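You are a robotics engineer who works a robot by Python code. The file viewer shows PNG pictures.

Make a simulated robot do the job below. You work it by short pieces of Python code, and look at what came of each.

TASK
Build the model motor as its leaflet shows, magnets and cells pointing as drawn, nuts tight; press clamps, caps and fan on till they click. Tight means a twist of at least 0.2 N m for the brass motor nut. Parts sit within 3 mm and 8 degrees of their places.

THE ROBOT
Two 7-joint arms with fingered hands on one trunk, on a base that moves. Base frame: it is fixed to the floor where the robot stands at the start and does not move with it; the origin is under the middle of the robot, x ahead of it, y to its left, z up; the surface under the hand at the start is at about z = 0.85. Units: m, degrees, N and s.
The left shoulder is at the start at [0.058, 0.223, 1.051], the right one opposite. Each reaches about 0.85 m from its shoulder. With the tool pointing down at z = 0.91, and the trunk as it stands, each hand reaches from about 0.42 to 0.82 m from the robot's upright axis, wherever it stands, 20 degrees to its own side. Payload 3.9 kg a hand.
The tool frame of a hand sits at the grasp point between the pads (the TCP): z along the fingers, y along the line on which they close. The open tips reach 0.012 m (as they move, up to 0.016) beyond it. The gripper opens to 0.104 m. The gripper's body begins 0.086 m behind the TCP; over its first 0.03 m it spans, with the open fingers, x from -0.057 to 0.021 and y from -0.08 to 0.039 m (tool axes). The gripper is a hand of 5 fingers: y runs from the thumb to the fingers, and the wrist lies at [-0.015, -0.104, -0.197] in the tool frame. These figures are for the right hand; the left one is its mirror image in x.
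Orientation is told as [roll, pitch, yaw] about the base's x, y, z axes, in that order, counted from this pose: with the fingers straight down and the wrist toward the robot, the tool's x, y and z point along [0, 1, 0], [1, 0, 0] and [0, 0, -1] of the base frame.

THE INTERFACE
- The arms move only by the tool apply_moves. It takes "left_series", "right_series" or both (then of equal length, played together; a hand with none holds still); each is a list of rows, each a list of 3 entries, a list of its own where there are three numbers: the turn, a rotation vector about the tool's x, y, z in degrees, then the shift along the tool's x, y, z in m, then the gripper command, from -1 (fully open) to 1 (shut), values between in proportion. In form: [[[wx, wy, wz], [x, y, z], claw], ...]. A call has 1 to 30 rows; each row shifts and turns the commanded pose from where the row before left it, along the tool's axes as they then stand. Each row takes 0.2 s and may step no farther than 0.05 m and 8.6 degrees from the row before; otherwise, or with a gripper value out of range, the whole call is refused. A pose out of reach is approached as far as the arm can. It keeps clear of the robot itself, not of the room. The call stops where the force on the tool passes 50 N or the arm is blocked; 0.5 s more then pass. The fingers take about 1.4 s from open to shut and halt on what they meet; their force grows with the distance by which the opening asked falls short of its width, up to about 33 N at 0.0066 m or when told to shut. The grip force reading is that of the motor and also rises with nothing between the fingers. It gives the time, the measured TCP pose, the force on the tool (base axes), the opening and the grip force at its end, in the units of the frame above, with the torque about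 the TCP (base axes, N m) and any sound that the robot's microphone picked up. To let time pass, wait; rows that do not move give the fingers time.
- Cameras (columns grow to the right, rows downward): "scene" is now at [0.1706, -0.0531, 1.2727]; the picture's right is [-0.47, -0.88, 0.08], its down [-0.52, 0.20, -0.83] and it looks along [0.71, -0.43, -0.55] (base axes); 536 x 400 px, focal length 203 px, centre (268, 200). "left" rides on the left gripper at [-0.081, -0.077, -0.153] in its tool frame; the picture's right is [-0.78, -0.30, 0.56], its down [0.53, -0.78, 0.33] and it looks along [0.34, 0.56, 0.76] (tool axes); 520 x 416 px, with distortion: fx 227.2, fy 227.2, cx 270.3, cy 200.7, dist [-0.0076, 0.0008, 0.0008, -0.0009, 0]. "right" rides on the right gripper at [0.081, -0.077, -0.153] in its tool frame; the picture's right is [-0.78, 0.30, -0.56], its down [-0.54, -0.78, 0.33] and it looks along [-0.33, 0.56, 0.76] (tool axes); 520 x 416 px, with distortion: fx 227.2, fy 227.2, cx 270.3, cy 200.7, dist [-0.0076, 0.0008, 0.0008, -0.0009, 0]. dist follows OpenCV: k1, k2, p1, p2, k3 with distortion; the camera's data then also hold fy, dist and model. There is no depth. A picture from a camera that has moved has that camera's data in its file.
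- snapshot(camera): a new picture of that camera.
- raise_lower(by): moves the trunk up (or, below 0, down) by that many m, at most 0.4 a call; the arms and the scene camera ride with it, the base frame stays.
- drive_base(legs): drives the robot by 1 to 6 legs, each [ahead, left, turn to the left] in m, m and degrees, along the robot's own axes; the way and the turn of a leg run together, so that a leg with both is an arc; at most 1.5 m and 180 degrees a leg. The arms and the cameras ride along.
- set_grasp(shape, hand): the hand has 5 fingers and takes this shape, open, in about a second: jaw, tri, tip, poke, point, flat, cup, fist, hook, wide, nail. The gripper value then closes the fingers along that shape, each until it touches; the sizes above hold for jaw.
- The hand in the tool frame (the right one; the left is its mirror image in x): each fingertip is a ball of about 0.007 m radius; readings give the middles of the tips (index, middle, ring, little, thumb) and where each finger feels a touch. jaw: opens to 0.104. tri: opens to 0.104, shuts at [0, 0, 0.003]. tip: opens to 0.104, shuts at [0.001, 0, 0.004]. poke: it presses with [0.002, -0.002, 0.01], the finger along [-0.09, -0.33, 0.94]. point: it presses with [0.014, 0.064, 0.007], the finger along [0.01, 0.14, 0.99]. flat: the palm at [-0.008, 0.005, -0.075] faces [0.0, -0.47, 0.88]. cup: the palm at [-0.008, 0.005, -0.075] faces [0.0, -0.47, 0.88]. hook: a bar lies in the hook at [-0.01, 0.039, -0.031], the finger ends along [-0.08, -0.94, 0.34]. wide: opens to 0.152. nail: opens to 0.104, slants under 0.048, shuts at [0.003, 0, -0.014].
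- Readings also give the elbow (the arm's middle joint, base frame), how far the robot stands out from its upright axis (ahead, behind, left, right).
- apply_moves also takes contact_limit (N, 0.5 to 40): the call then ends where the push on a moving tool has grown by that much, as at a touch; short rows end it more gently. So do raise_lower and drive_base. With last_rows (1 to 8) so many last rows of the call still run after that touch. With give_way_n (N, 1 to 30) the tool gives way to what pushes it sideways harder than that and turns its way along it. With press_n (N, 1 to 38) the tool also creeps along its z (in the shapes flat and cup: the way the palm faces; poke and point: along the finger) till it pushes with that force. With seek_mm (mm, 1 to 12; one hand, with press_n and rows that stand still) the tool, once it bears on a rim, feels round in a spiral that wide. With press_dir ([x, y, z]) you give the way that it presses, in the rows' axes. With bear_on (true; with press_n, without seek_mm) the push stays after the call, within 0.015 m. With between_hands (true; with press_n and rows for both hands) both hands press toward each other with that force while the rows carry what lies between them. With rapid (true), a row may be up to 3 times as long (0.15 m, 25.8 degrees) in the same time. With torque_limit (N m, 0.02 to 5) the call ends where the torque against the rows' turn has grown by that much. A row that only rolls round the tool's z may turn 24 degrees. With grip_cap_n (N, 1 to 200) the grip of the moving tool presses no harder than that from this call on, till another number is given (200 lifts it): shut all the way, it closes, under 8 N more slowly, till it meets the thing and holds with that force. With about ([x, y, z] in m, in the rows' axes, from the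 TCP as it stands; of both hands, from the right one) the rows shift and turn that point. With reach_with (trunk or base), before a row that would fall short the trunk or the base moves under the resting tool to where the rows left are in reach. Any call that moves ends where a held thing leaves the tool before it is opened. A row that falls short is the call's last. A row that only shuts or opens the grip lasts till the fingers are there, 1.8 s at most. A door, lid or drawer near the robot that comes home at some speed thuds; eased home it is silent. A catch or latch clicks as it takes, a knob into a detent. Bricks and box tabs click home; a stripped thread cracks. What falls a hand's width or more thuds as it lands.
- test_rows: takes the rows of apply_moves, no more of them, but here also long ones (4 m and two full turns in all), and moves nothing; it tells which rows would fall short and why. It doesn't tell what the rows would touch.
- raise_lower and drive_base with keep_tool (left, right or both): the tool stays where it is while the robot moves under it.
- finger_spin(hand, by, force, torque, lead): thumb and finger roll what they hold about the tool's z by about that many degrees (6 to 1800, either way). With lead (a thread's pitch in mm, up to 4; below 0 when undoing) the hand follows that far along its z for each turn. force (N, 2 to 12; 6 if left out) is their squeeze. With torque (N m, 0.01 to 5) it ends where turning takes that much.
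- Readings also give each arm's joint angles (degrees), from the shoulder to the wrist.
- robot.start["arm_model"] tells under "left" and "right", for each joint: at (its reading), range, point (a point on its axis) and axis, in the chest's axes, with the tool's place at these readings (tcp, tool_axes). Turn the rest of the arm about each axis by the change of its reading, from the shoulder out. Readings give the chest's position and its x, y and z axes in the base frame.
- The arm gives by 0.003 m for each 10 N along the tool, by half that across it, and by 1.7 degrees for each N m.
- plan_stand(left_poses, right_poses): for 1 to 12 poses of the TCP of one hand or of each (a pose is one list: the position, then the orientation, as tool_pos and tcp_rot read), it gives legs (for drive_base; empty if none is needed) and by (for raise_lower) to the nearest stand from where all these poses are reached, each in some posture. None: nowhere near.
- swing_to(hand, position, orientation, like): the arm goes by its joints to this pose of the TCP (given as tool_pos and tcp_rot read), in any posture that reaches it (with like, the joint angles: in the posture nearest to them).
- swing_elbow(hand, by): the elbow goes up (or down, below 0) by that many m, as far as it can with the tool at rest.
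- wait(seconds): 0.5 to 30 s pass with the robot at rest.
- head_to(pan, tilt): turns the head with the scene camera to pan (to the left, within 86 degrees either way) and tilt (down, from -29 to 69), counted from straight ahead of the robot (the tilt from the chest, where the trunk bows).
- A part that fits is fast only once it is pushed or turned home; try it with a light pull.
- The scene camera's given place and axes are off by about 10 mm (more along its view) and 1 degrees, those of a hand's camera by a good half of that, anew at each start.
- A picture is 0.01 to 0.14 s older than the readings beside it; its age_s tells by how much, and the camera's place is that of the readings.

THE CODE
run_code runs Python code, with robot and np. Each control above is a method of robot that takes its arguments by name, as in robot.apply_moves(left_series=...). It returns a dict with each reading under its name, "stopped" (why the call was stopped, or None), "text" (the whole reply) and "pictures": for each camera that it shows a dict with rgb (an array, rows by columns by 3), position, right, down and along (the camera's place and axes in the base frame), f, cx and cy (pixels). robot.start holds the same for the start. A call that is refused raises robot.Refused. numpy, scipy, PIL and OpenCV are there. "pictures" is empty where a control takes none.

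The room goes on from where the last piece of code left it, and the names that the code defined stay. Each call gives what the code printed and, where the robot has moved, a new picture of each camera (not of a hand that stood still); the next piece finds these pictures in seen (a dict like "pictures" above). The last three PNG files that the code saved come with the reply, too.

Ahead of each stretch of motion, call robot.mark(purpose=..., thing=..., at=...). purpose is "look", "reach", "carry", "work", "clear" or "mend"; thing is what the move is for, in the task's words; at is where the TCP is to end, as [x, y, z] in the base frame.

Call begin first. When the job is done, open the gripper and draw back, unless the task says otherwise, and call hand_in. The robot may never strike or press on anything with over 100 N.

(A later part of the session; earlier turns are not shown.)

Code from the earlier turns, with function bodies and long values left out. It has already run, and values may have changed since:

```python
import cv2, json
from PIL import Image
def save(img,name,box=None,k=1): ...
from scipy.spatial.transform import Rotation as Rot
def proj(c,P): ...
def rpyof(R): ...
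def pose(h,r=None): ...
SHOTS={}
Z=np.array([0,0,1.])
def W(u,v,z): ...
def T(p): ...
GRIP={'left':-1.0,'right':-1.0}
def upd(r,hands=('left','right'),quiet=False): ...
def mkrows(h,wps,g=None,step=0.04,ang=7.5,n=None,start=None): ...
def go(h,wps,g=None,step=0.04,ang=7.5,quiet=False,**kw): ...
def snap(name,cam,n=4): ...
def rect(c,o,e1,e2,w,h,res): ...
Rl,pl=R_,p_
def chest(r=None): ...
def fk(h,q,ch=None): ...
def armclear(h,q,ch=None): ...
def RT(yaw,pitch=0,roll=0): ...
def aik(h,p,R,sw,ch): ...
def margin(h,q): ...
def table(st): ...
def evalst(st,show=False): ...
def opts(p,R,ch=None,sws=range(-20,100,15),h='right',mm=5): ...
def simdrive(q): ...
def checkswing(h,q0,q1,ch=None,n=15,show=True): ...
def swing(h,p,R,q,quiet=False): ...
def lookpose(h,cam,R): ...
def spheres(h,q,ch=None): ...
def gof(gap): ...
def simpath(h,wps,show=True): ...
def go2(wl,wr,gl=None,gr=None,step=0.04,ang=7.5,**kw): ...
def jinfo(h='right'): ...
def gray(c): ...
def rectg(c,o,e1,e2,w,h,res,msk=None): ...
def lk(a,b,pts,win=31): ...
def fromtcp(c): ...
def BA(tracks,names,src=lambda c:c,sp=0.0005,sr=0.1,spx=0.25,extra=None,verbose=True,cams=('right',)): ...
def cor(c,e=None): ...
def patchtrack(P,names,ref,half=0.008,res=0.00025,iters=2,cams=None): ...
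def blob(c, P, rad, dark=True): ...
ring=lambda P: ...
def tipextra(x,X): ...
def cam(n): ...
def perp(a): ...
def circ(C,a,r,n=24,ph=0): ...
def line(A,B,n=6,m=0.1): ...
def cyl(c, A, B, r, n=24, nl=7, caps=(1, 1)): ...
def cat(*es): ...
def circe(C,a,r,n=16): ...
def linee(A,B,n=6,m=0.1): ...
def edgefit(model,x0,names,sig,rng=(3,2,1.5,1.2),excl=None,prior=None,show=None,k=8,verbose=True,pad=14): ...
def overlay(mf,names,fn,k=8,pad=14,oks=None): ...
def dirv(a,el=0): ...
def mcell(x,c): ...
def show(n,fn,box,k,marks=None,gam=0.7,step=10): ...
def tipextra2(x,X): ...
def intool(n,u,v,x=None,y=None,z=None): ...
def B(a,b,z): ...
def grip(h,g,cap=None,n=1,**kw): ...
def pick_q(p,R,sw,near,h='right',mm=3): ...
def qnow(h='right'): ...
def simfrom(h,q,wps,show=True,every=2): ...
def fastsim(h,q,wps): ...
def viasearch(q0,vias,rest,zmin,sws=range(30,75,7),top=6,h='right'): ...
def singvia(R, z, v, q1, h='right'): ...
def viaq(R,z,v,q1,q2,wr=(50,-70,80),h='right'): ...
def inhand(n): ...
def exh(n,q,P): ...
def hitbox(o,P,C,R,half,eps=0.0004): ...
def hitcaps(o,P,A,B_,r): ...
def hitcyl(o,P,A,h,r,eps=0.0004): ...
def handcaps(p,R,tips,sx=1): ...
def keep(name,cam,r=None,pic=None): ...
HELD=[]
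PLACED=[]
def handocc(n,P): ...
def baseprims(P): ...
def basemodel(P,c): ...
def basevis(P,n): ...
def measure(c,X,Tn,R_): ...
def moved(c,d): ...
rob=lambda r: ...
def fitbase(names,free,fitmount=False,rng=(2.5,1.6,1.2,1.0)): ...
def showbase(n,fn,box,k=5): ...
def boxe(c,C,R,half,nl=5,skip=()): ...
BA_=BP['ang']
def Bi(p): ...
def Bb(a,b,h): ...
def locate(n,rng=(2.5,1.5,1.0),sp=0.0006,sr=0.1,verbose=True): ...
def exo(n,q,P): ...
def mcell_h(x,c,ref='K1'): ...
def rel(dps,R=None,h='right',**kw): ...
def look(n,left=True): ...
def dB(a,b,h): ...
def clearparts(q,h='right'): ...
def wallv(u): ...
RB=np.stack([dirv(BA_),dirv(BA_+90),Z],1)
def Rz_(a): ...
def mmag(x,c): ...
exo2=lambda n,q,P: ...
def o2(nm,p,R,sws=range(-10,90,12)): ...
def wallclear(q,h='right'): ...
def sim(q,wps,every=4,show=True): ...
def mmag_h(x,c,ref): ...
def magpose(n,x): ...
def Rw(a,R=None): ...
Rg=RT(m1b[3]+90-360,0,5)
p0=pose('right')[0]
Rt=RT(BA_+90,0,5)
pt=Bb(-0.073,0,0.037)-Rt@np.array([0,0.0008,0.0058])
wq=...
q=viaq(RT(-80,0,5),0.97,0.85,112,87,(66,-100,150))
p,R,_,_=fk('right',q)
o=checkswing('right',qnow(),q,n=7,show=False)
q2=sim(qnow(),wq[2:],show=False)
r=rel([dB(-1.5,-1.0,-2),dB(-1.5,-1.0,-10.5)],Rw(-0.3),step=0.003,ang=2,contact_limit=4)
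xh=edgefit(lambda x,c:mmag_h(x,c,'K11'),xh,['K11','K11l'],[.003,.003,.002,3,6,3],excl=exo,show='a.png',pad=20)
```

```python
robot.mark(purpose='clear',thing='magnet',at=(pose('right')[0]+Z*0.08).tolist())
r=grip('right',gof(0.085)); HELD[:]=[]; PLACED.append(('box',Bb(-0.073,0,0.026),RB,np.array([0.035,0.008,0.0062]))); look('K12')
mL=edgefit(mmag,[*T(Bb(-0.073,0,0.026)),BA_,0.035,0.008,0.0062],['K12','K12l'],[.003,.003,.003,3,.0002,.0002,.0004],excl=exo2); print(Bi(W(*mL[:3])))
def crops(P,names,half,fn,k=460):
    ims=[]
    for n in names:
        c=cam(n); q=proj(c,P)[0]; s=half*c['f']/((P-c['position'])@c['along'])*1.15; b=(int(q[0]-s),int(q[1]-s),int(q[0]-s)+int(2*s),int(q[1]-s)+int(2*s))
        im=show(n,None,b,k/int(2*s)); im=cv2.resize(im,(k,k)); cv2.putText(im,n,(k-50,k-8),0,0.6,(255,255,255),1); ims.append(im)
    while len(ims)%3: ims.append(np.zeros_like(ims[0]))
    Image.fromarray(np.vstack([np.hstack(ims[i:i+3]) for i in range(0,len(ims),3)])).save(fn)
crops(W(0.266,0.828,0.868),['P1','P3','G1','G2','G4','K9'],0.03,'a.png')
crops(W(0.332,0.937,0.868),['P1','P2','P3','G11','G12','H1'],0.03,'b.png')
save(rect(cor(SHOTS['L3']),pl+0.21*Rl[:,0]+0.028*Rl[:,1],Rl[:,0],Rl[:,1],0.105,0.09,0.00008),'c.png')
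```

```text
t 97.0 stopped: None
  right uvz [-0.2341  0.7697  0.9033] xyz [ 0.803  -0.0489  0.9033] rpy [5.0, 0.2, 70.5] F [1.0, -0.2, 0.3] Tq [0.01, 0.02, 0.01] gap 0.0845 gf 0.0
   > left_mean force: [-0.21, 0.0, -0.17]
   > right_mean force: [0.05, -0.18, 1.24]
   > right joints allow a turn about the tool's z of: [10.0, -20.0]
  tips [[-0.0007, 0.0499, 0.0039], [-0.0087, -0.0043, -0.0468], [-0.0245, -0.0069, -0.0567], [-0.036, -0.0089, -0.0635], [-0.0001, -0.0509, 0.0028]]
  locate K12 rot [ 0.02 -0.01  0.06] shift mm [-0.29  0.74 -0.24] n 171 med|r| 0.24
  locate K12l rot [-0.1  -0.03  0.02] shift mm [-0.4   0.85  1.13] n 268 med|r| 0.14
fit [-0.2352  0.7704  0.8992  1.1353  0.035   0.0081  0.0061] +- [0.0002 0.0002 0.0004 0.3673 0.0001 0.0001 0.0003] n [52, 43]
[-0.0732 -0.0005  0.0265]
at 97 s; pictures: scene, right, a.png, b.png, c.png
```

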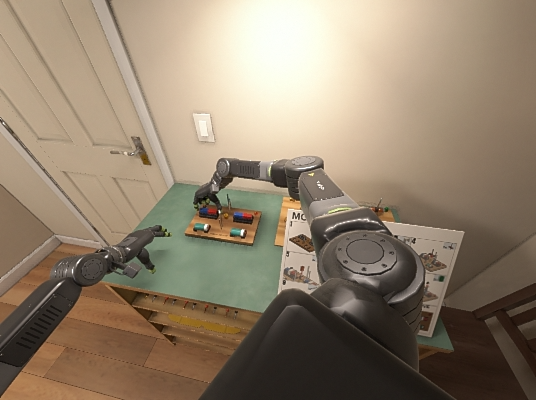

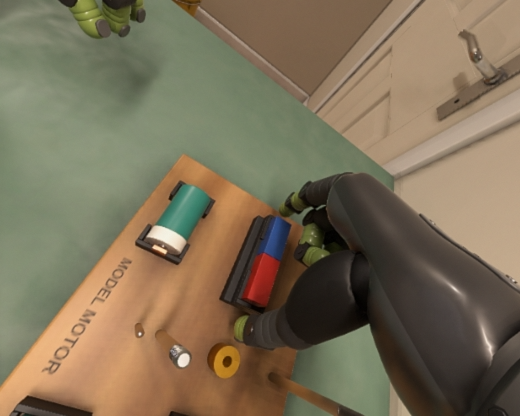

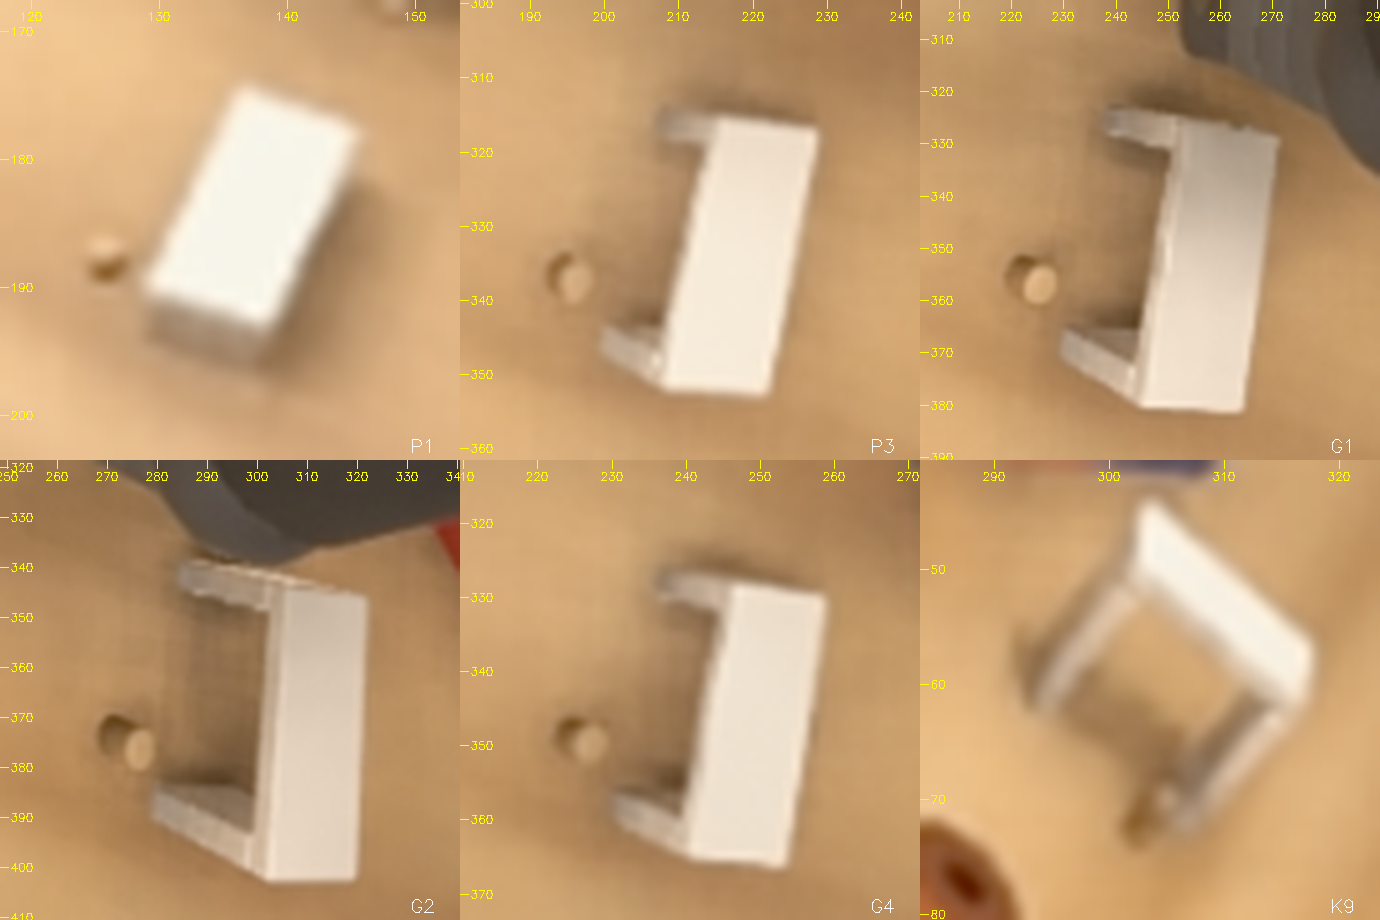

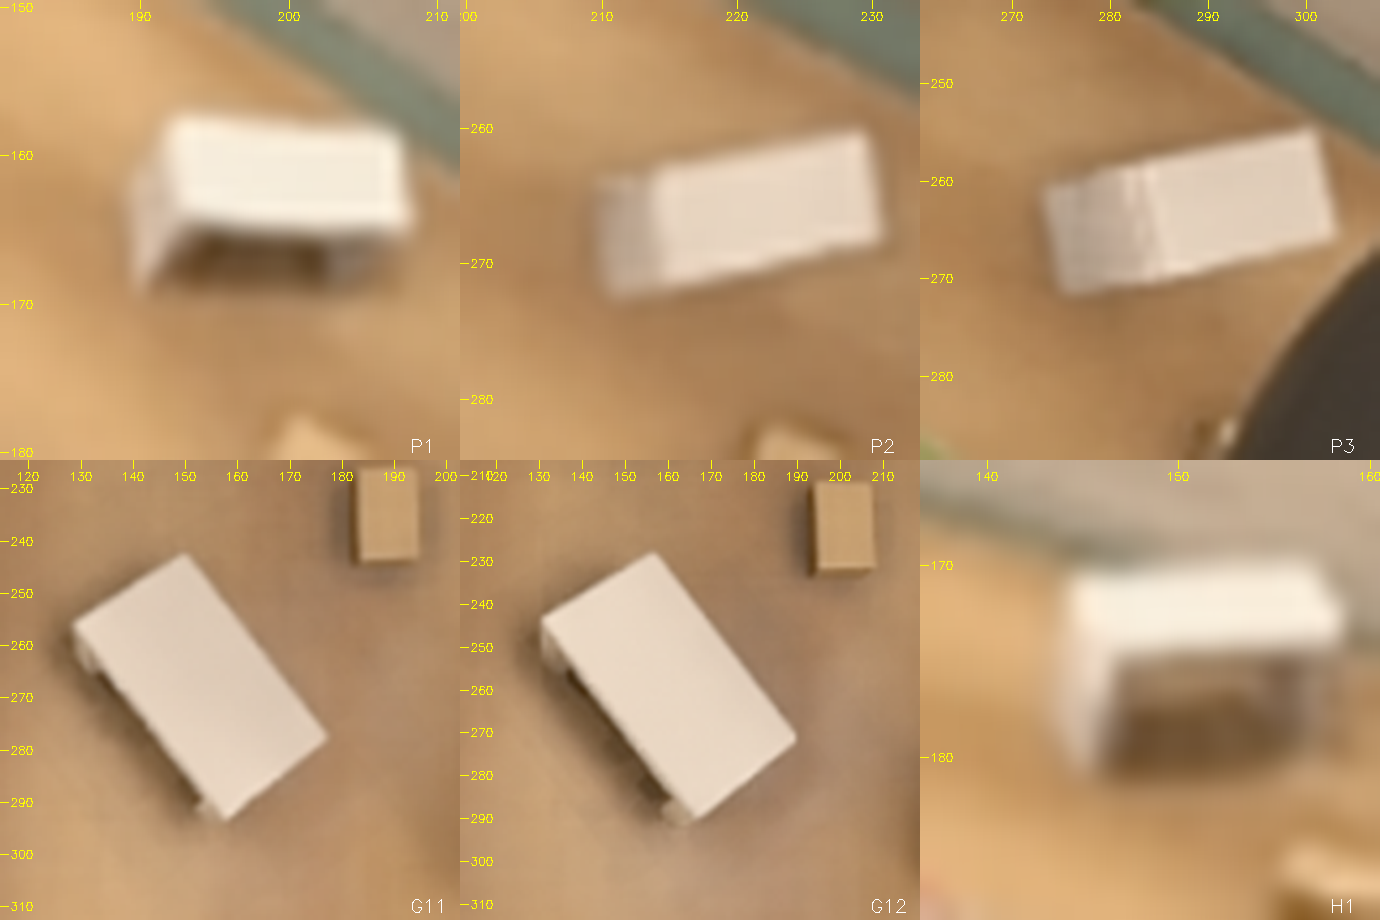

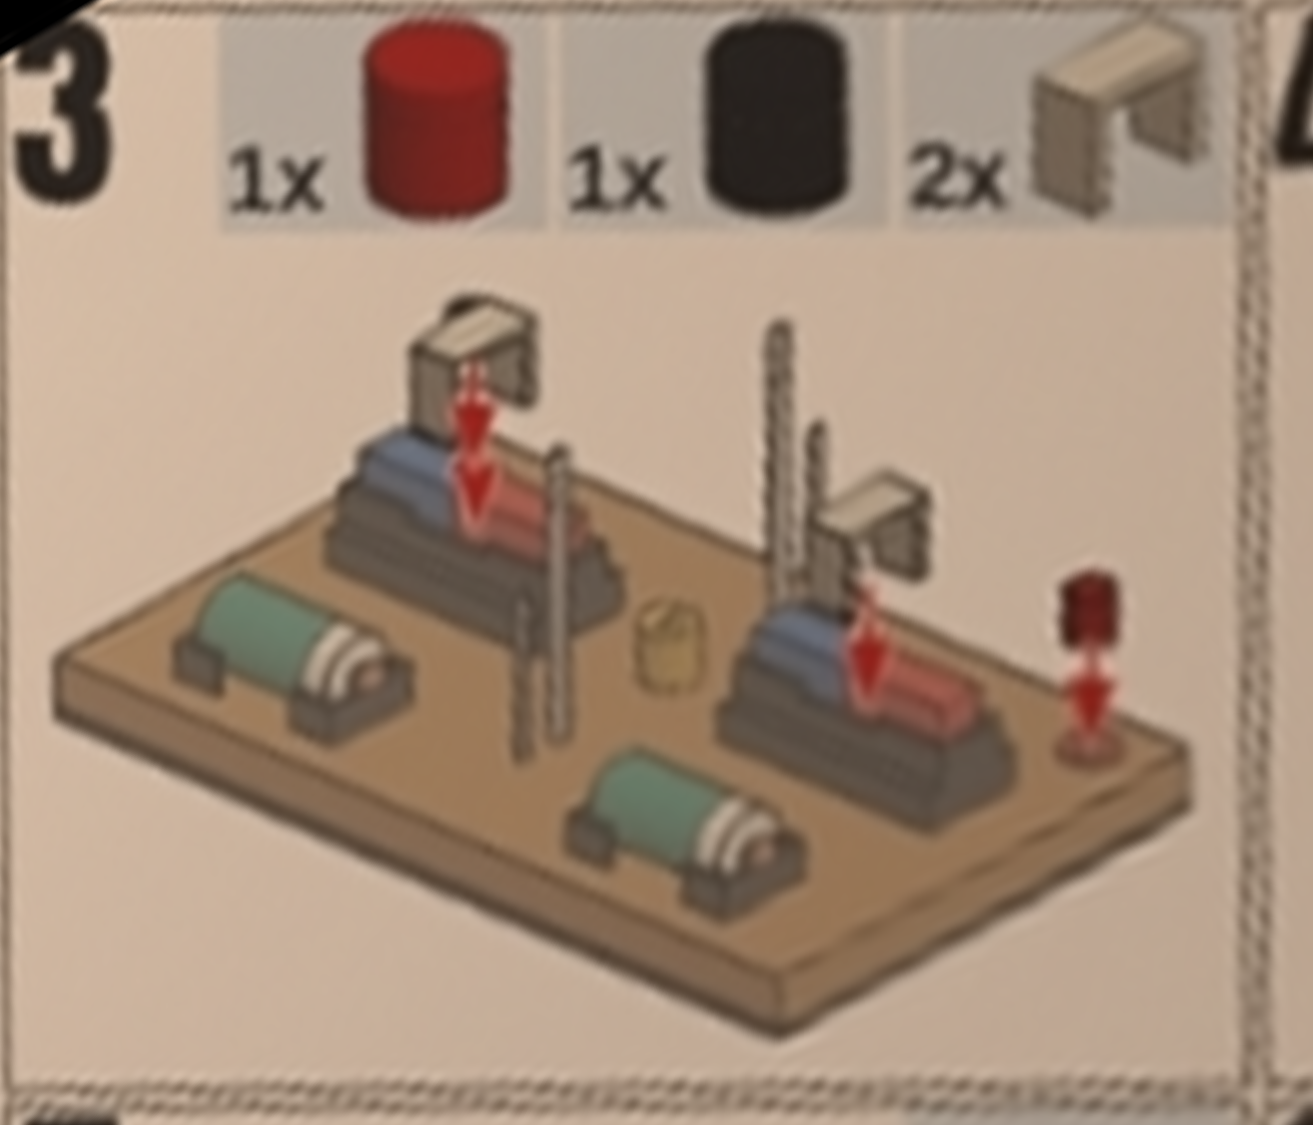

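```python
def clampedges(c,Tp,R,L,Wd,Ht,tl,tt):
    # Tp: middle of the top face; R columns: long way, width, up
    f=lambda x,y,z:Tp+R@np.array([x,y,z]); es=[]; o=c['position']
    bxs=[(f(0,0,-tt/2),R,np.array([L,Wd,tt/2]))]+[(f(s*(L-tl/2),0,-Ht/2),R,np.array([tl/2,Wd,Ht/2])) for s in (1,-1)]
    prof=[(-L,-Ht),(-L,0),(L,0),(L,-Ht),(L-tl,-Ht),(L-tl,-tt),(-L+tl,-tt),(-L+tl,-Ht)]
    for s in (1,-1):
        for k in range(8):
            a,b=prof[k],prof[(k+1)%8]; es.append(linee(f(a[0],s*Wd,a[1]),f(b[0],s*Wd,b[1]),2 if k in (3,7) else 7,0.3 if k in (3,7) else 0.12))
    for k in (0,1,2,3,4,7): a=prof[k]; es.append(linee(f(a[0],-Wd,a[1]),f(a[0],Wd,a[1]),5,0.15))
    P,Tn,vis=cat(*es)
    for b in bxs: vis&=~hitbox(o,P,*b,eps=0.0001)
    return P,Tn,vis
def mclamp(x,c): return clampedges(c,W(*x[:3]),Rz_(x[3]),*x[4:9])
for n in ('G2','G4','P3','G1','H1'): SHOTS[n].setdefault('held',[])
k2=edgefit(mclamp,[0.2655,0.8275,0.884,102.5,0.0158,0.0075,0.025,0.003,0.003],['P1','P3','G1','G2','K9'],[.003,.003,.003,4,.002,.002,.003,.001,.001],excl=exo2,show='a.png',pad=8)
k1=edgefit(mclamp,[0.331,0.937,0.884,35,*k2[4:9]],['P1','P3','G11','G12'],[.004,.004,.002,4,.0003,.0003,.0005,.0003,.0003],excl=exo2,show='b.png',pad=8)
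def mvc(x,c): return cyl(c,W(x[0],x[1],x[2]-x[3]),W(*x[:3]),x[4],n=20,nl=5)
kK=edgefit(mvc,[0.382,0.941,0.876,0.017,0.0068],['P1','P2','G11','G12'],[.003,.003,.003,.003,.002],excl=exo2,show='c.png',pad=8)
kR=edgefit(mvc,[0.494,0.7345,0.876,0.017,0.0068],['P1','G8','G9','G11'],[.003,.003,.003,.003,.002],excl=exo2)
```

```text
fit [  0.2663   0.8281   0.8848 103.4877   0.0165   0.008    0.0257   0.0039   0.0024] +- [0.0001 0.0001 0.0003 0.3854 0.0001 0.0001 0.0005 0.0001 0.0003] n [75, 77, 71, 62, 78]
fit [ 0.3319  0.9418  0.8843 35.5598  0.0163  0.008   0.0252  0.0039  0.0025] +- [0.0001 0.0001 0.0004 0.3112 0.0001 0.0001 0.0006 0.0002 0.0005] n [75, 65, 63, 60]
fit [0.3834 0.944  0.8728 0.0152 0.0072] +- [0.0003 0.0001 0.0006 0.0009 0.0001] n [40, 38, 38, 38]
fit [0.497  0.7356 0.8731 0.015  0.007 ] +- [0.0002 0.0002 0.0004 0.0005 0.0001] n [38, 39, 39, 40]
at 97 s; pictures: a.png, b.png, c.png
```

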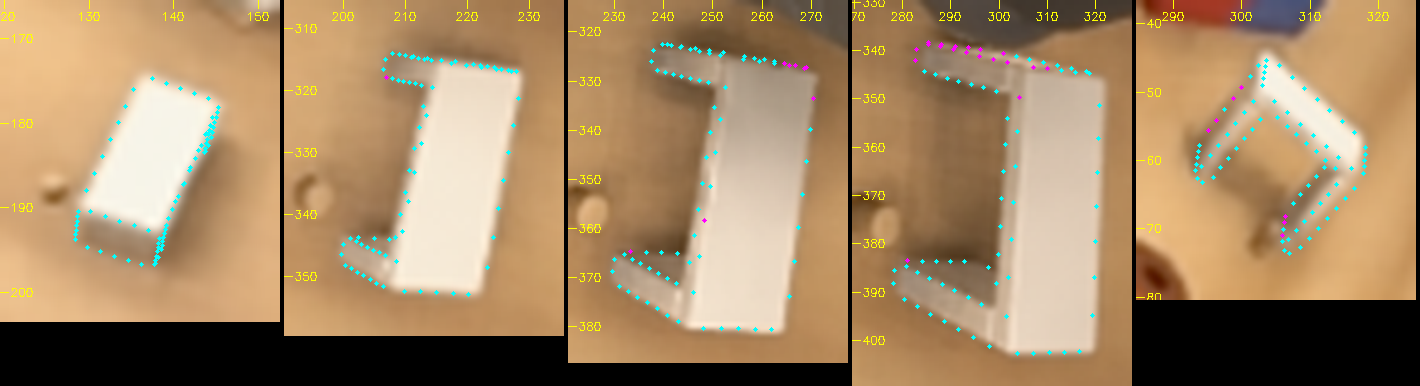

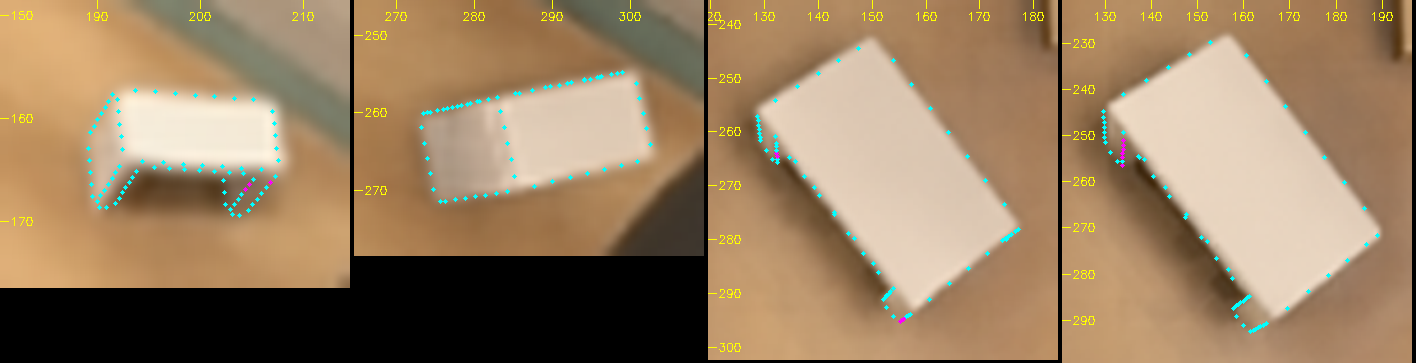

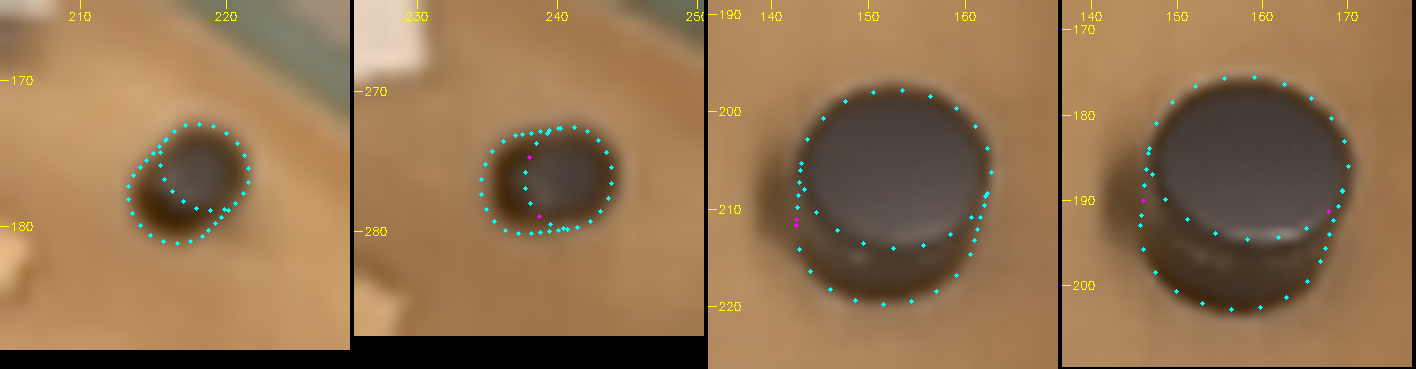

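```python
def o3(nm,p,R,sws=range(-10,85,10)):
    print(nm)
    for sw in sws:
        qs=[q for q in aik('right',p,R,sw,chest()) if margin('right',q)>3 and q[2]<30]
        if qs: print('     sw%4d leaf %+4.0f wall %+4.0f'%(sw,1000*armclear('right',qs[0]),1000*wallclear(qs[0])),qs[0][:4].round().astype(int).tolist(),'  '.join(str(q[4:].round().astype(int).tolist()) for q in qs))
o3('cl2',W(k2[0],k2[1],0.881),RT(13.5)); o3('cl2 roll-10',W(k2[0],k2[1],0.881),RT(13.5,0,-10)); o3('cl2 pitch8',W(k2[0],k2[1],0.881),RT(13.5,8,0),range(0,70,20))
o3('cl1',W(k1[0],k1[1],0.881),RT(-54.4)); o3('capK 0',W(kK[0],kK[1],0.872),RT(0)); o3('capK -30',W(kK[0],kK[1],0.872),RT(-30))
o3('capR -120',W(kR[0],kR[1],0.872),RT(-120)); o3('capR -100',W(kR[0],kR[1],0.872),RT(-100))
```

```text
cl2
     sw -10 leaf  +45 wall +122 [-41, 119, -55, 102] [138, 34, 22]  [-42, -34, -158]
     sw   0 leaf  +44 wall +122 [-27, 115, -61, 102] [143, 28, 10]
     sw  10 leaf  +41 wall +122 [-10, 112, -70, 102] [150, 24, -5]
     sw  20 leaf  +36 wall +122 [11, 110, -82, 102] [-18, -21, 156]
     sw  30 leaf  +31 wall +122 [32, 110, -96, 102] [-1, -19, 132]
     sw  40 leaf  +24 wall +122 [53, 112, -109, 102] [15, -20, 108]
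     sw  50 leaf  +16 wall +122 [70, 115, -118, 102] [-152, 23, -92]  [28, -23, 88]
     sw  60 leaf   +3 wall +122 [85, 119, -124, 102] [-144, 28, -108]  [36, -28, 72]
     sw  70 leaf  -11 wall +122 [97, 123, -128, 102] [-139, 33, -120]  [41, -33, 60]
     sw  80 leaf  -25 wall +122 [107, 128, -129, 102] [-136, 38, -131]  [44, -38, 49]
cl2 roll-10
     sw -10 leaf  +39 wall +123 [-46, 123, -49, 105] [160, 33, 1]
     sw   0 leaf  +38 wall +123 [-34, 118, -52, 105] [-13, -31, 166]
     sw  10 leaf  +37 wall +123 [-20, 114, -59, 105] [-5, -30, 150]
     sw  20 leaf  +34 wall +123 [-1, 110, -70, 105] [4, -29, 133]
     sw  30 leaf  +28 wall +123 [21, 109, -85, 105] [12, -31, 117]
     sw  40 leaf  +22 wall +123 [45, 109, -101, 105] [-160, 33, -78]  [20, -33, 102]
     sw  50 leaf  +16 wall +123 [67, 111, -114, 105] [-155, 36, -91]  [25, -36, 89]
     sw  60 leaf   +3 wall +123 [84, 115, -124, 105] [-151, 40, -103]  [29, -40, 77]
     sw  70 leaf  -11 wall +123 [97, 120, -129, 105] [-149, 44, -114]  [31, -44, 66]
     sw  80 leaf  -24 wall +123 [108, 125, -132, 105] [-148, 48, -124]  [32, -48, 56]
cl2 pitch8
     sw   0 leaf  +67 wall +119 [-29, 117, -58, 98] [130, 17, 25]  [-50, -17, -155]
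     sw  20 leaf  +61 wall +119 [4, 111, -75, 98] [4, -9, 137]
     sw  40 leaf  +50 wall +119 [46, 110, -100, 98] [-128, 18, -105]  [52, -18, 75]
     sw  60 leaf  +27 wall +119 [82, 115, -120, 98] [-121, 31, -126]  [59, -31, 54]
cl1
     sw   0 leaf +120 wall  +19 [-59, 115, -29, 68] [-75, 28, -65]  [105, -28, 115]
     sw  10 leaf +117 wall  +19 [-52, 110, -26, 68] [-85, 34, -63]  [95, -34, 117]
     sw  20 leaf +112 wall  +19 [-45, 105, -25, 68] [-93, 39, -63]  [87, -39, 117]
     sw  30 leaf +104 wall  +19 [-34, 100, -27, 68] [-100, 45, -64]  [80, -45, 116]
     sw  40 leaf  +94 wall  +19 [-12, 96, -41, 68] [-107, 51, -66]  [73, -51, 114]
     sw  50 leaf  +80 wall  +19 [56, 93, -100, 68] [-114, 56, -68]  [66, -56, 112]
     sw  70 leaf  +44 wall  +19 [-53, 79, 26, 68] [-127, 66, -75]  [53, -66, 105]
     sw  80 leaf  +21 wall  +19 [-43, 74, 25, 68] [-134, 71, -79]  [46, -71, 101]
capK 0
     sw -10 leaf  +97 wall   +5 [-46, 104, -52, 65] [96, 19, 75]  [-84, -19, -105]
     sw   0 leaf  +93 wall   +5 [-27, 101, -63, 65] [88, 13, 74]  [-92, -13, -106]
     sw  10 leaf  +88 wall   +5 [0, 100, -80, 65] [75, 8, 79]  [-105, -8, -101]
     sw  20 leaf  +81 wall   +5 [31, 100, -102, 65] [29, 3, 117]  [-151, -3, -63]
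     sw  30 leaf  +71 wall   +5 [57, 102, -119, 65] [-62, 5, -160]  [118, -5, 20]
     sw  40 leaf  +59 wall   +5 [76, 105, -129, 65] [-83, 10, -148]  [97, -10, 32]
     sw  50 leaf  +45 wall   +5 [89, 108, -134, 65] [-92, 16, -147]  [88, -16, 33]
     sw  60 leaf  +30 wall   +5 [100, 112, -135, 65] [-99, 21, -149]  [81, -21, 31]
     sw  70 leaf  +15 wall   +5 [109, 115, -135, 65] [-105, 27, -151]  [75, -27, 29]
     sw  80 leaf   -4 wall   +5 [117, 119, -134, 65] [-110, 32, -155]  [70, -32, 25]
capK -30
     sw -10 leaf +106 wall   +7 [-55, 110, -42, 69] [-131, 4, -30]  [50, -4, 150]
     sw   0 leaf +103 wall   +7 [-43, 106, -45, 69] [-111, 9, -57]  [69, -9, 123]
     sw  10 leaf  +99 wall   +7 [-27, 102, -53, 69] [-110, 14, -67]  [70, -14, 113]
     sw  20 leaf  +92 wall   +7 [-2, 100, -69, 69] [-111, 20, -74]  [69, -20, 106]
     sw  30 leaf  +82 wall   +7 [31, 99, -94, 69] [-114, 25, -80]  [66, -25, 100]
     sw  40 leaf  +70 wall   +7 [63, 100, -116, 69] [-117, 31, -85]  [63, -31, 95]
     sw  50 leaf  +56 wall   +7 [85, 103, -130, 69] [-121, 36, -91]  [59, -36, 89]
     sw  60 leaf  +41 wall   +7 [100, 107, -136, 69] [-125, 41, -96]  [55, -41, 84]
     sw  70 leaf  +21 wall   +7 [112, 111, -138, 69] [-129, 45, -101]  [51, -45, 79]
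     sw  80 leaf   +0 wall   +7 [121, 115, -138, 69] [-134, 50, -106]  [46, -50, 74]
capR -120
     sw -10 leaf  +69 wall +138 [-28, 108, -70, 83] [-47, 39, -41]  [133, -39, 139]
     sw   0 leaf  +65 wall +138 [-7, 106, -83, 83] [-59, 45, -34]  [121, -45, 146]
     sw  10 leaf  +60 wall +138 [16, 106, -97, 83] [-69, 51, -30]  [111, -51, 150]
     sw  20 leaf  +53 wall +138 [37, 108, -109, 83] [-78, 57, -28]  [102, -57, 152]
     sw  30 leaf  +44 wall +138 [55, 110, -118, 83] [-85, 64, -27]  [95, -64, 153]
     sw  40 leaf  +35 wall +138 [69, 114, -124, 83] [-93, 71, -26]  [87, -71, 154]
     sw  50 leaf  +22 wall +138 [81, 117, -127, 83] [-100, 78, -27]  [80, -78, 153]
     sw  60 leaf   +6 wall +138 [91, 121, -128, 83] [-107, 84, -29]  [73, -84, 151]
     sw  70 leaf  -10 wall +138 [101, 125, -128, 83] [-114, 91, -31]  [66, -91, 149]
     sw  80 leaf  -27 wall +138 [109, 129, -127, 83] [-121, 97, -34]  [59, -97, 146]
capR -100
     sw -10 leaf  +45 wall +154 [-23, 110, -75, 92] [-74, 28, -31]  [106, -28, 149]
     sw   0 leaf  +41 wall +154 [-3, 109, -87, 92] [-83, 36, -28]  [97, -36, 152]
     sw  10 leaf  +37 wall +154 [19, 109, -100, 92] [-90, 43, -28]  [90, -43, 152]
     sw  20 leaf  +31 wall +154 [38, 111, -111, 92] [-97, 50, -28]  [83, -50, 152]
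     sw  30 leaf  +25 wall +154 [54, 114, -119, 92] [-102, 58, -30]  [78, -58, 150]
     sw  40 leaf  +15 wall +154 [68, 118, -124, 92] [-108, 65, -32]  [72, -65, 148]
     sw  50 leaf   +2 wall +154 [79, 122, -126, 92] [-114, 72, -35]  [66, -72, 145]
     sw  60 leaf  -10 wall +154 [89, 126, -128, 92] [-119, 79, -38]  [61, -79, 142]
     sw  70 leaf  -23 wall +154 [98, 130, -127, 92] [-126, 85, -42]  [54, -85, 138]
     sw  80 leaf  -35 wall +154 [106, 134, -126, 92] [-132, 91, -47]  [48, -91, 133]
at 97 s; pictures: none, as the robot has not moved
```

```python
p0=pose('right')[0]
for pit in (5,):
    Rk=RT(k2[3]-90,pit,0); pk=W(k2[0],k2[1],0.8805)
    wp=[(p0+Z*0.085,RT(91,0,5)),(W(-0.13,0.80,1.01),RT(65,0,3)),(W(0.05,0.85,0.99),RT(25,pit,0)),(W(0.22,0.84,0.94),Rk),(pk+Z*0.04,Rk),(pk,Rk)]
    q1=sim(qnow(),wp)
    for a in (0.073,-0.073):
        Rt=RT(BA_,pit,0); print('to',a)
        q2=sim(q1,[(pk+Z*0.05,Rk),(W(0.05,0.84,0.98),Rt),(Bb(a,0,0.09 if a>0 else 0.13),Rt),(Bb(a,0,0.033),Rt)],every=5)
```

```text
[-0.234  0.77   0.921] yaw   91 [ 71  52 -85  56 111 -45 -35] sw 86 leaf 32 wall 142
   [-0.198  0.78   0.996] yaw   82 [ 80  63 -89  73 101 -46 -14] sw 86 leaf 70 wall 150
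   [-0.103  0.808  1.007] yaw   59 [ 84  79 -94  91  79 -45  22] sw 84 leaf 85 wall 129
   [0.001 0.836 0.995] yaw   36 [ 83  91 -95  99  66 -51  45] sw 82 leaf 91 wall 107
   [0.108 0.847 0.973] yaw   21 [ 81 103 -99 103  61 -51  55] sw 76 leaf 82 wall 102
   [0.219 0.84  0.94 ] yaw   14 [  78  115 -106  104   58  -40   57] sw 68 leaf 56 wall 107
   [0.266 0.828 0.88 ] yaw   13 [  81  116 -121  100   51  -28   62] sw 59 leaf 19 wall 120
   err 0.0000 min leaf 19 wall 99 margin 26 end [  81  116 -121  100   51  -28   62] sw 59
to 0.073
   [0.246 0.829 0.935] yaw   12 [  77  119 -108  105   57  -38   58] sw 65 leaf 48 wall 118
   [0.104 0.837 0.968] yaw    4 [  82  100 -100  106   53  -62   79] sw 77 leaf 75 wall 106
   [-0.031  0.802  0.97 ] yaw    1 [ 83  79 -99 102  52 -75  94] sw 81 leaf 70 wall 140
   [-0.089  0.774  0.906] yaw    1 [  77   66 -101   95   49  -73  104] sw 77 leaf 39 wall 167
   err 0.0002 min leaf 27 wall 103 margin 27 end [  77   66 -101   95   49  -73  104] sw 77
to -0.073
   [0.217 0.831 0.942] yaw   11 [  78  116 -106  107   55  -43   63] sw 68 leaf 53 wall 116
   [0.074 0.839 0.974] yaw    2 [ 83  95 -99 105  53 -66  82] sw 79 leaf 82 wall 104
   [-0.068  0.811  0.989] yaw    1 [ 85  73 -97  96  55 -78  92] sw 83 leaf 84 wall 129
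   [-0.21   0.777  1.001] yaw    1 [ 87  49 -95  76  57 -83  94] sw 85 leaf 79 wall 162
   [-0.235  0.771  0.906] yaw    1 [ 77  40 -97  64  54 -73  97] sw 81 leaf 41 wall 168
   err 0.0001 min leaf 27 wall 103 margin 27 end [ 77  40 -97  64  54 -73  97] sw 81
at 97 s; pictures: none, as the robot has not moved
```

```python
PIT=7; Rk=RT(k2[3]-90,PIT,0); pk=W(k2[0],k2[1],0.8795)
wp=[(p0+Z*0.085,RT(91,0,5)),(W(-0.13,0.80,1.01),RT(65,0,3)),(W(0.05,0.85,0.99),RT(25,PIT,0)),(W(0.22,0.84,0.945),Rk),(pk+Z*0.04,Rk)]
def gogrip(wp,g,after,**kw):
    # change the opening only after so many rows
    rows=mkrows('right',wp); 
    for i in range(after,len(rows)): rows[i][2]=float(g)
    GRIP['right']=g; r=None
    while rows:
        r=robot.apply_moves(right_series=rows[:30],**kw); rows=rows[30:]
        if r['stopped']: break
    return upd(r,('right',))
robot.mark(purpose='reach',thing='clamp',at=pk.tolist())
r=gogrip(wp,gof(0.05),5); jinfo(); snap('G13','right'); snap('G13l','left')
CL=[0.0164,0.008,0.026,0.004,0.003]
def mclamp4(x,c): return clampedges(c,W(*x[:3]),Rz_(x[3]),*CL)
k2b=edgefit(mclamp4,[k2[0],k2[1],0.8845,k2[3]],['G13'],[.003,.003,.0003,4],excl=exo2,show='a.png',pad=25)
_=show('G13l','b.png',(265,35,500,210),5)
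```

```text
t 102.0 stopped: None
  right uvz [0.2667 0.8277 0.9198] xyz [ 0.6828 -0.5385  0.9198] rpy [0.0, 6.5, -7.1] F [-0.8, 0.0, -0.5] Tq [0.02, -0.02, -0.01] gap 0.0499 gf 0.0
   > right joints allow a turn about the tool's z of: [170.0, -10.0]
  joints [81.6, 120.1, -112.3, 102.9, 60.5, -36.7, 50.5] sw 66 clear 37 tips [[-0.0002, 0.0326, 0.0038], [-0.0087, -0.0043, -0.0468], [-0.0245, -0.0069, -0.0567], [-0.0355, -0.008, -0.0612], [0.0003, -0.0337, 0.0028]] trunk [-0.38, 0.012]
fit [  0.2669   0.8291   0.8846 103.5978] +- [0.0002 0.0002 0.0006 0.7848] n [78]
at 102 s; pictures: scene, right, a.png, b.png
```

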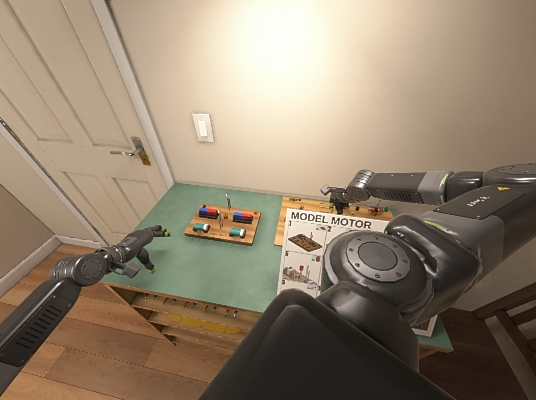

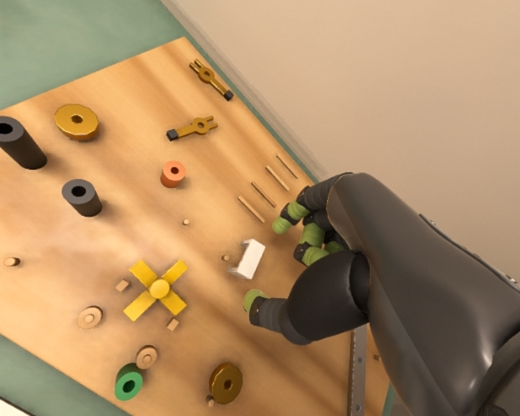

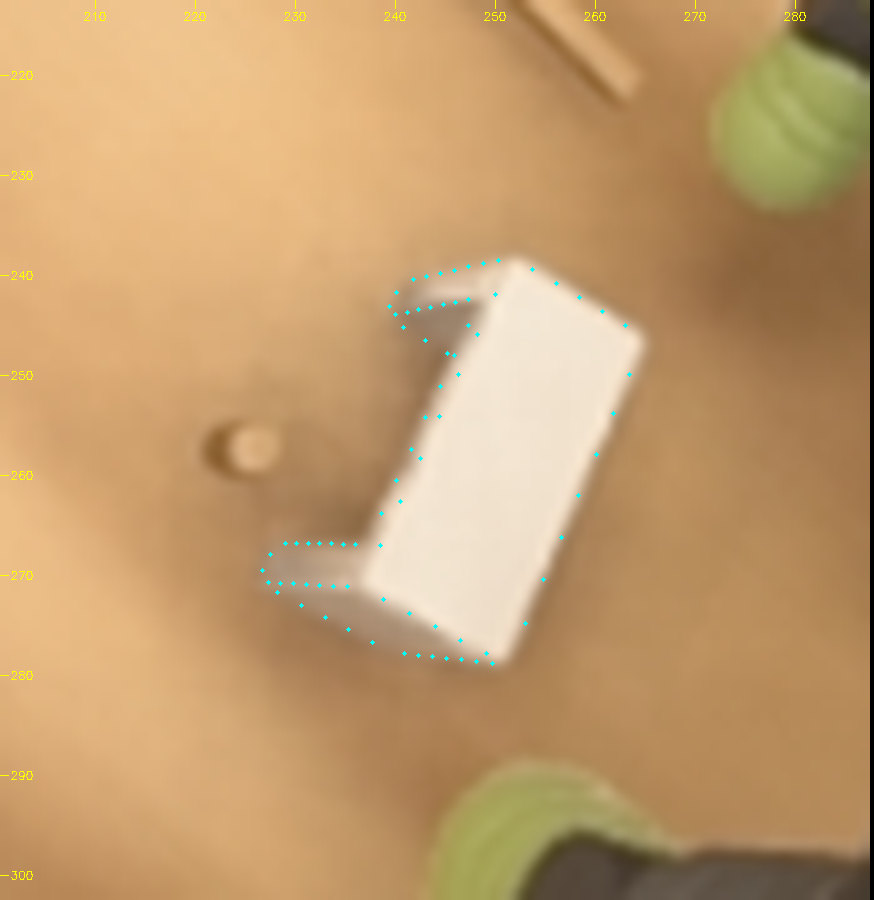

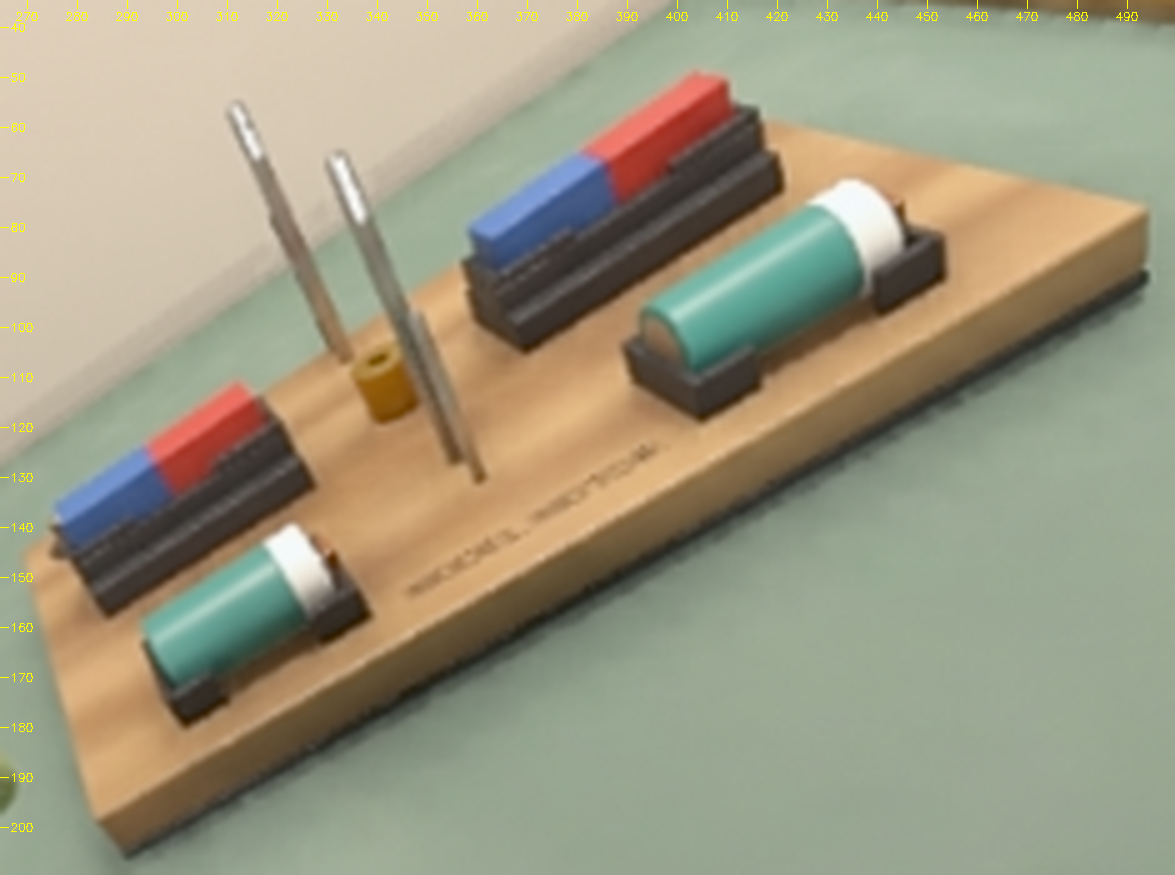

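```python
pg=W(k2b[0],k2b[1],0.8765)-Rk@np.array([0,0,0.0033])
r=go('right',[(pg+Z*0.02,Rk),(pg,Rk)],step=0.015); jinfo()
def up_from(R,rv): return R@Rot.from_rotvec(rv,degrees=True).as_matrix()@np.array([[0,1,0],[1,0,0],[0,0,-1.]])
def mclamp_h(x,c,ref): return clampedges(c,cam(ref)['p']+cam(ref)['R']@x[:3],up_from(cam(ref)['R'],x[3:6]),*CL)
def hand_of(n,P,Rm):
    p,R=cam(n)['p'],cam(n)['R']; return np.r_[R.T@(P-p),Rot.from_matrix(R.T@Rm@np.array([[0,1,0],[1,0,0],[0,0,-1.]]).T).as_rotvec(degrees=True)]
if np.linalg.norm(r['right_ft_force'])<3:
    r=grip('right',1.0,15); snap('G14','right')
    x0=hand_of('G14',W(*k2b[:3]),Rz_(k2b[3])); print(x0)
    xh=edgefit(lambda x,c:mclamp_h(x,c,'G14'),x0,['G14'],[.002,.002,.0007,3,3,3],excl=exo2,show='a.png',pad=25)
```

```text
t 103.3 stopped: None
  right uvz [0.2665 0.8295 0.8805] xyz [ 0.6846 -0.5389  0.8805] rpy [-0.1, 7.1, -7.1] F [0.1, -0.7, 0.0] Tq [-0.01, 0.03, -0.01] gap 0.0499 gf 0.1
   > right joints allow a turn about the tool's z of: [180.0, -10.0]
  joints [83.3, 115.9, -120.3, 98.7, 56.3, -31.4, 55.8] sw 61 clear 23 tips [[-0.0002, 0.0326, 0.0038], [-0.0087, -0.0043, -0.0468], [-0.0245, -0.0069, -0.0567], [-0.0355, -0.008, -0.0612], [0.0003, -0.0337, 0.0028]] trunk [-0.38, 0.012]
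t 105.1 stopped: None
  right uvz [0.2665 0.8293 0.8805] xyz [ 0.6844 -0.5389  0.8805] rpy [-0.1, 7.1, -7.1] F [0.0, 0.1, 0.9] Tq [0.0, 0.0, -0.01] gap 0.0294 gf 14.9
   > left_mean force: [0.04, 0.18, 0.04]
   > right_mean force: [0.06, 0.05, 0.16]
   > right_touch: [[0.0015, 0.0177, 0.0037], -, -, -, [0.0004, -0.0166, 0.0016]]
   > right joints allow a turn about the tool's z of: [180.0, -10.0]
  tips [[0.0009, 0.0209, 0.004], [-0.0087, -0.0026, -0.0529], [-0.0233, -0.007, -0.0605], [-0.0358, -0.0065, -0.0668], [-0.0002, -0.0224, 0.003]]
[-0.0003 -0.0009 -0.004  -7.1002  0.0814 -0.2912]
fit [-0.0002 -0.0009 -0.0046 -5.6058 -1.0797 -1.3143] +- [0.0005 0.0005 0.001  1.087  1.1603 0.8086] n [47]
at 105 s; pictures: scene, right, a.png
```

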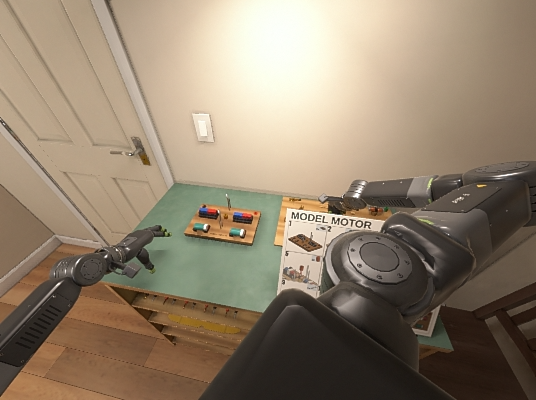

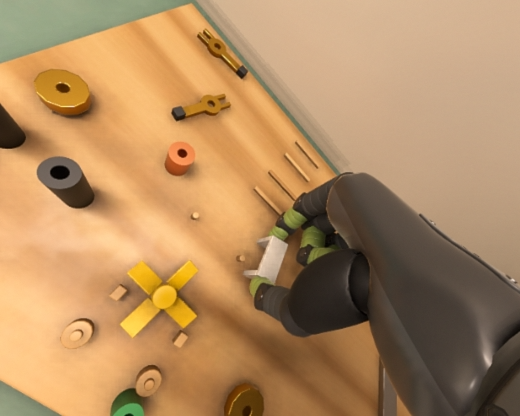

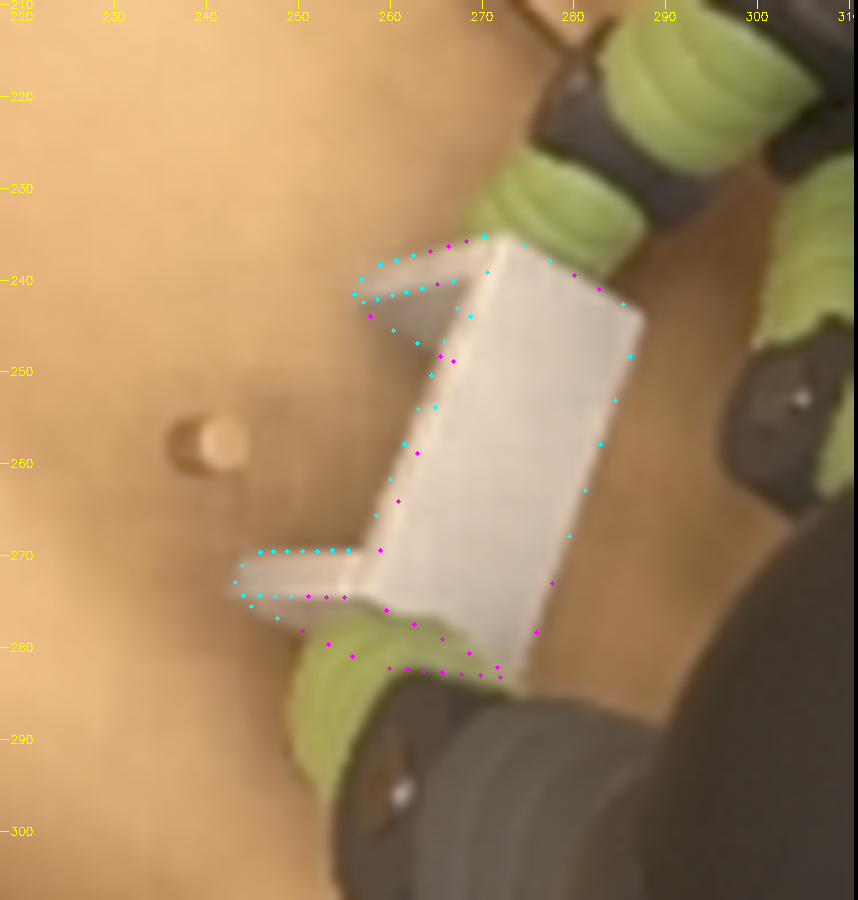

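```python
def tcp_for(P,Rm,x):
    # tool pose that puts the held thing (in-hand pose x) at P with axes Rm
    R=Rm@np.array([[0,1,0],[1,0,0],[0,0,-1.]]).T@Rot.from_rotvec(x[3:6],degrees=True).as_matrix().T; return P-R@x[:3],R
def partpose(n,x,Rref):
    p,R=cam(n)['p'],cam(n)['R']; C=p+R@x[:3]; Rm=up_from(R,x[3:6]); rv=Rot.from_matrix(Rm@Rref.T).as_rotvec(degrees=True)
    print('  part at',(1e3*Bi(C)).round(1),'mm, turned',(RB.T@rv).round(1)); return C,Rm
RC=Rz_(BA_+90); p0=pose('right')[0]
xh=np.array([-0.0002,-0.0009,-0.0044,-6.3,-0.5,-0.8]); pt,Rt=tcp_for(Bb(0.073,0,0.054),RC,xh); print(rpyof(Rt))
wp=[(p0+Z*0.05,Rk),(W(0.22,0.84,0.955),Rk),(W(0.05,0.83,0.975),Rt),(pt+Z*0.035,Rt),(pt,Rt)]
q2=sim(qnow(),wp+[(pt-Z*0.02,Rt)],show=False)
robot.mark(purpose='carry',thing='clamp',at=(pt-Z*0.018).tolist())
HELD[:]=[(np.array([0,-0.008,0.005]),np.array([0,0.008,0.005]),0.019)]
r=go('right',wp); jinfo(); look('K13')
xh=edgefit(lambda x,c:mclamp_h(x,c,'K13'),xh,['K13','K13l'],[.002,.002,.002,3,4,3],excl=exo,show='a.png',pad=20); C,Rm=partpose('K13',xh,RC)
```

```text
[  0.4578   6.3032 -20.0782]
   err 0.0001 min leaf 29 wall 107 margin 27 end [  78   65 -102   94   50  -72  104] sw 77
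t 109.2 stopped: None
  right uvz [-0.0884  0.7732  0.9224] xyz [ 0.7555 -0.1867  0.9224] rpy [0.6, 6.5, -19.8] F [-0.9, 0.1, 0.2] Tq [0.01, 0.0, -0.02] gap 0.0292 gf 14.8
   > right_touch: [[0.0009, 0.0176, 0.0039], -, -, -, [0.0007, -0.0162, 0.0012]]
   > right joints allow a turn about the tool's z of: [120.0, -60.0]
  joints [80.5, 67.1, -101.6, 96.4, 51.5, -74.0, 103.2] sw 78 clear 47 tips [[0.0009, 0.0209, 0.004], [-0.009, -0.0031, -0.058], [-0.0244, -0.0038, -0.0654], [-0.037, -0.006, -0.0699], [0.0016, -0.0222, 0.0025]] trunk [-0.38, 0.012]
  locate K13 rot [-0.01 -0.02  0.05] shift mm [-1.55 -0.08 -0.83] n 301 med|r| 0.23
  locate K13l rot [-0.04  0.05 -0.02] shift mm [-0.39  0.32 -0.09] n 304 med|r| 0.24
fit [ 0.0005 -0.0011 -0.005  -5.0521  0.2065  0.687 ] +- [0.0003 0.0004 0.0004 0.8202 0.7305 0.5567] n [48, 42]
  part at [71.7 -1.1 54. ] mm, turned [-1.4  0.8 -1.2]
at 109 s; pictures: scene, right, a.png
```

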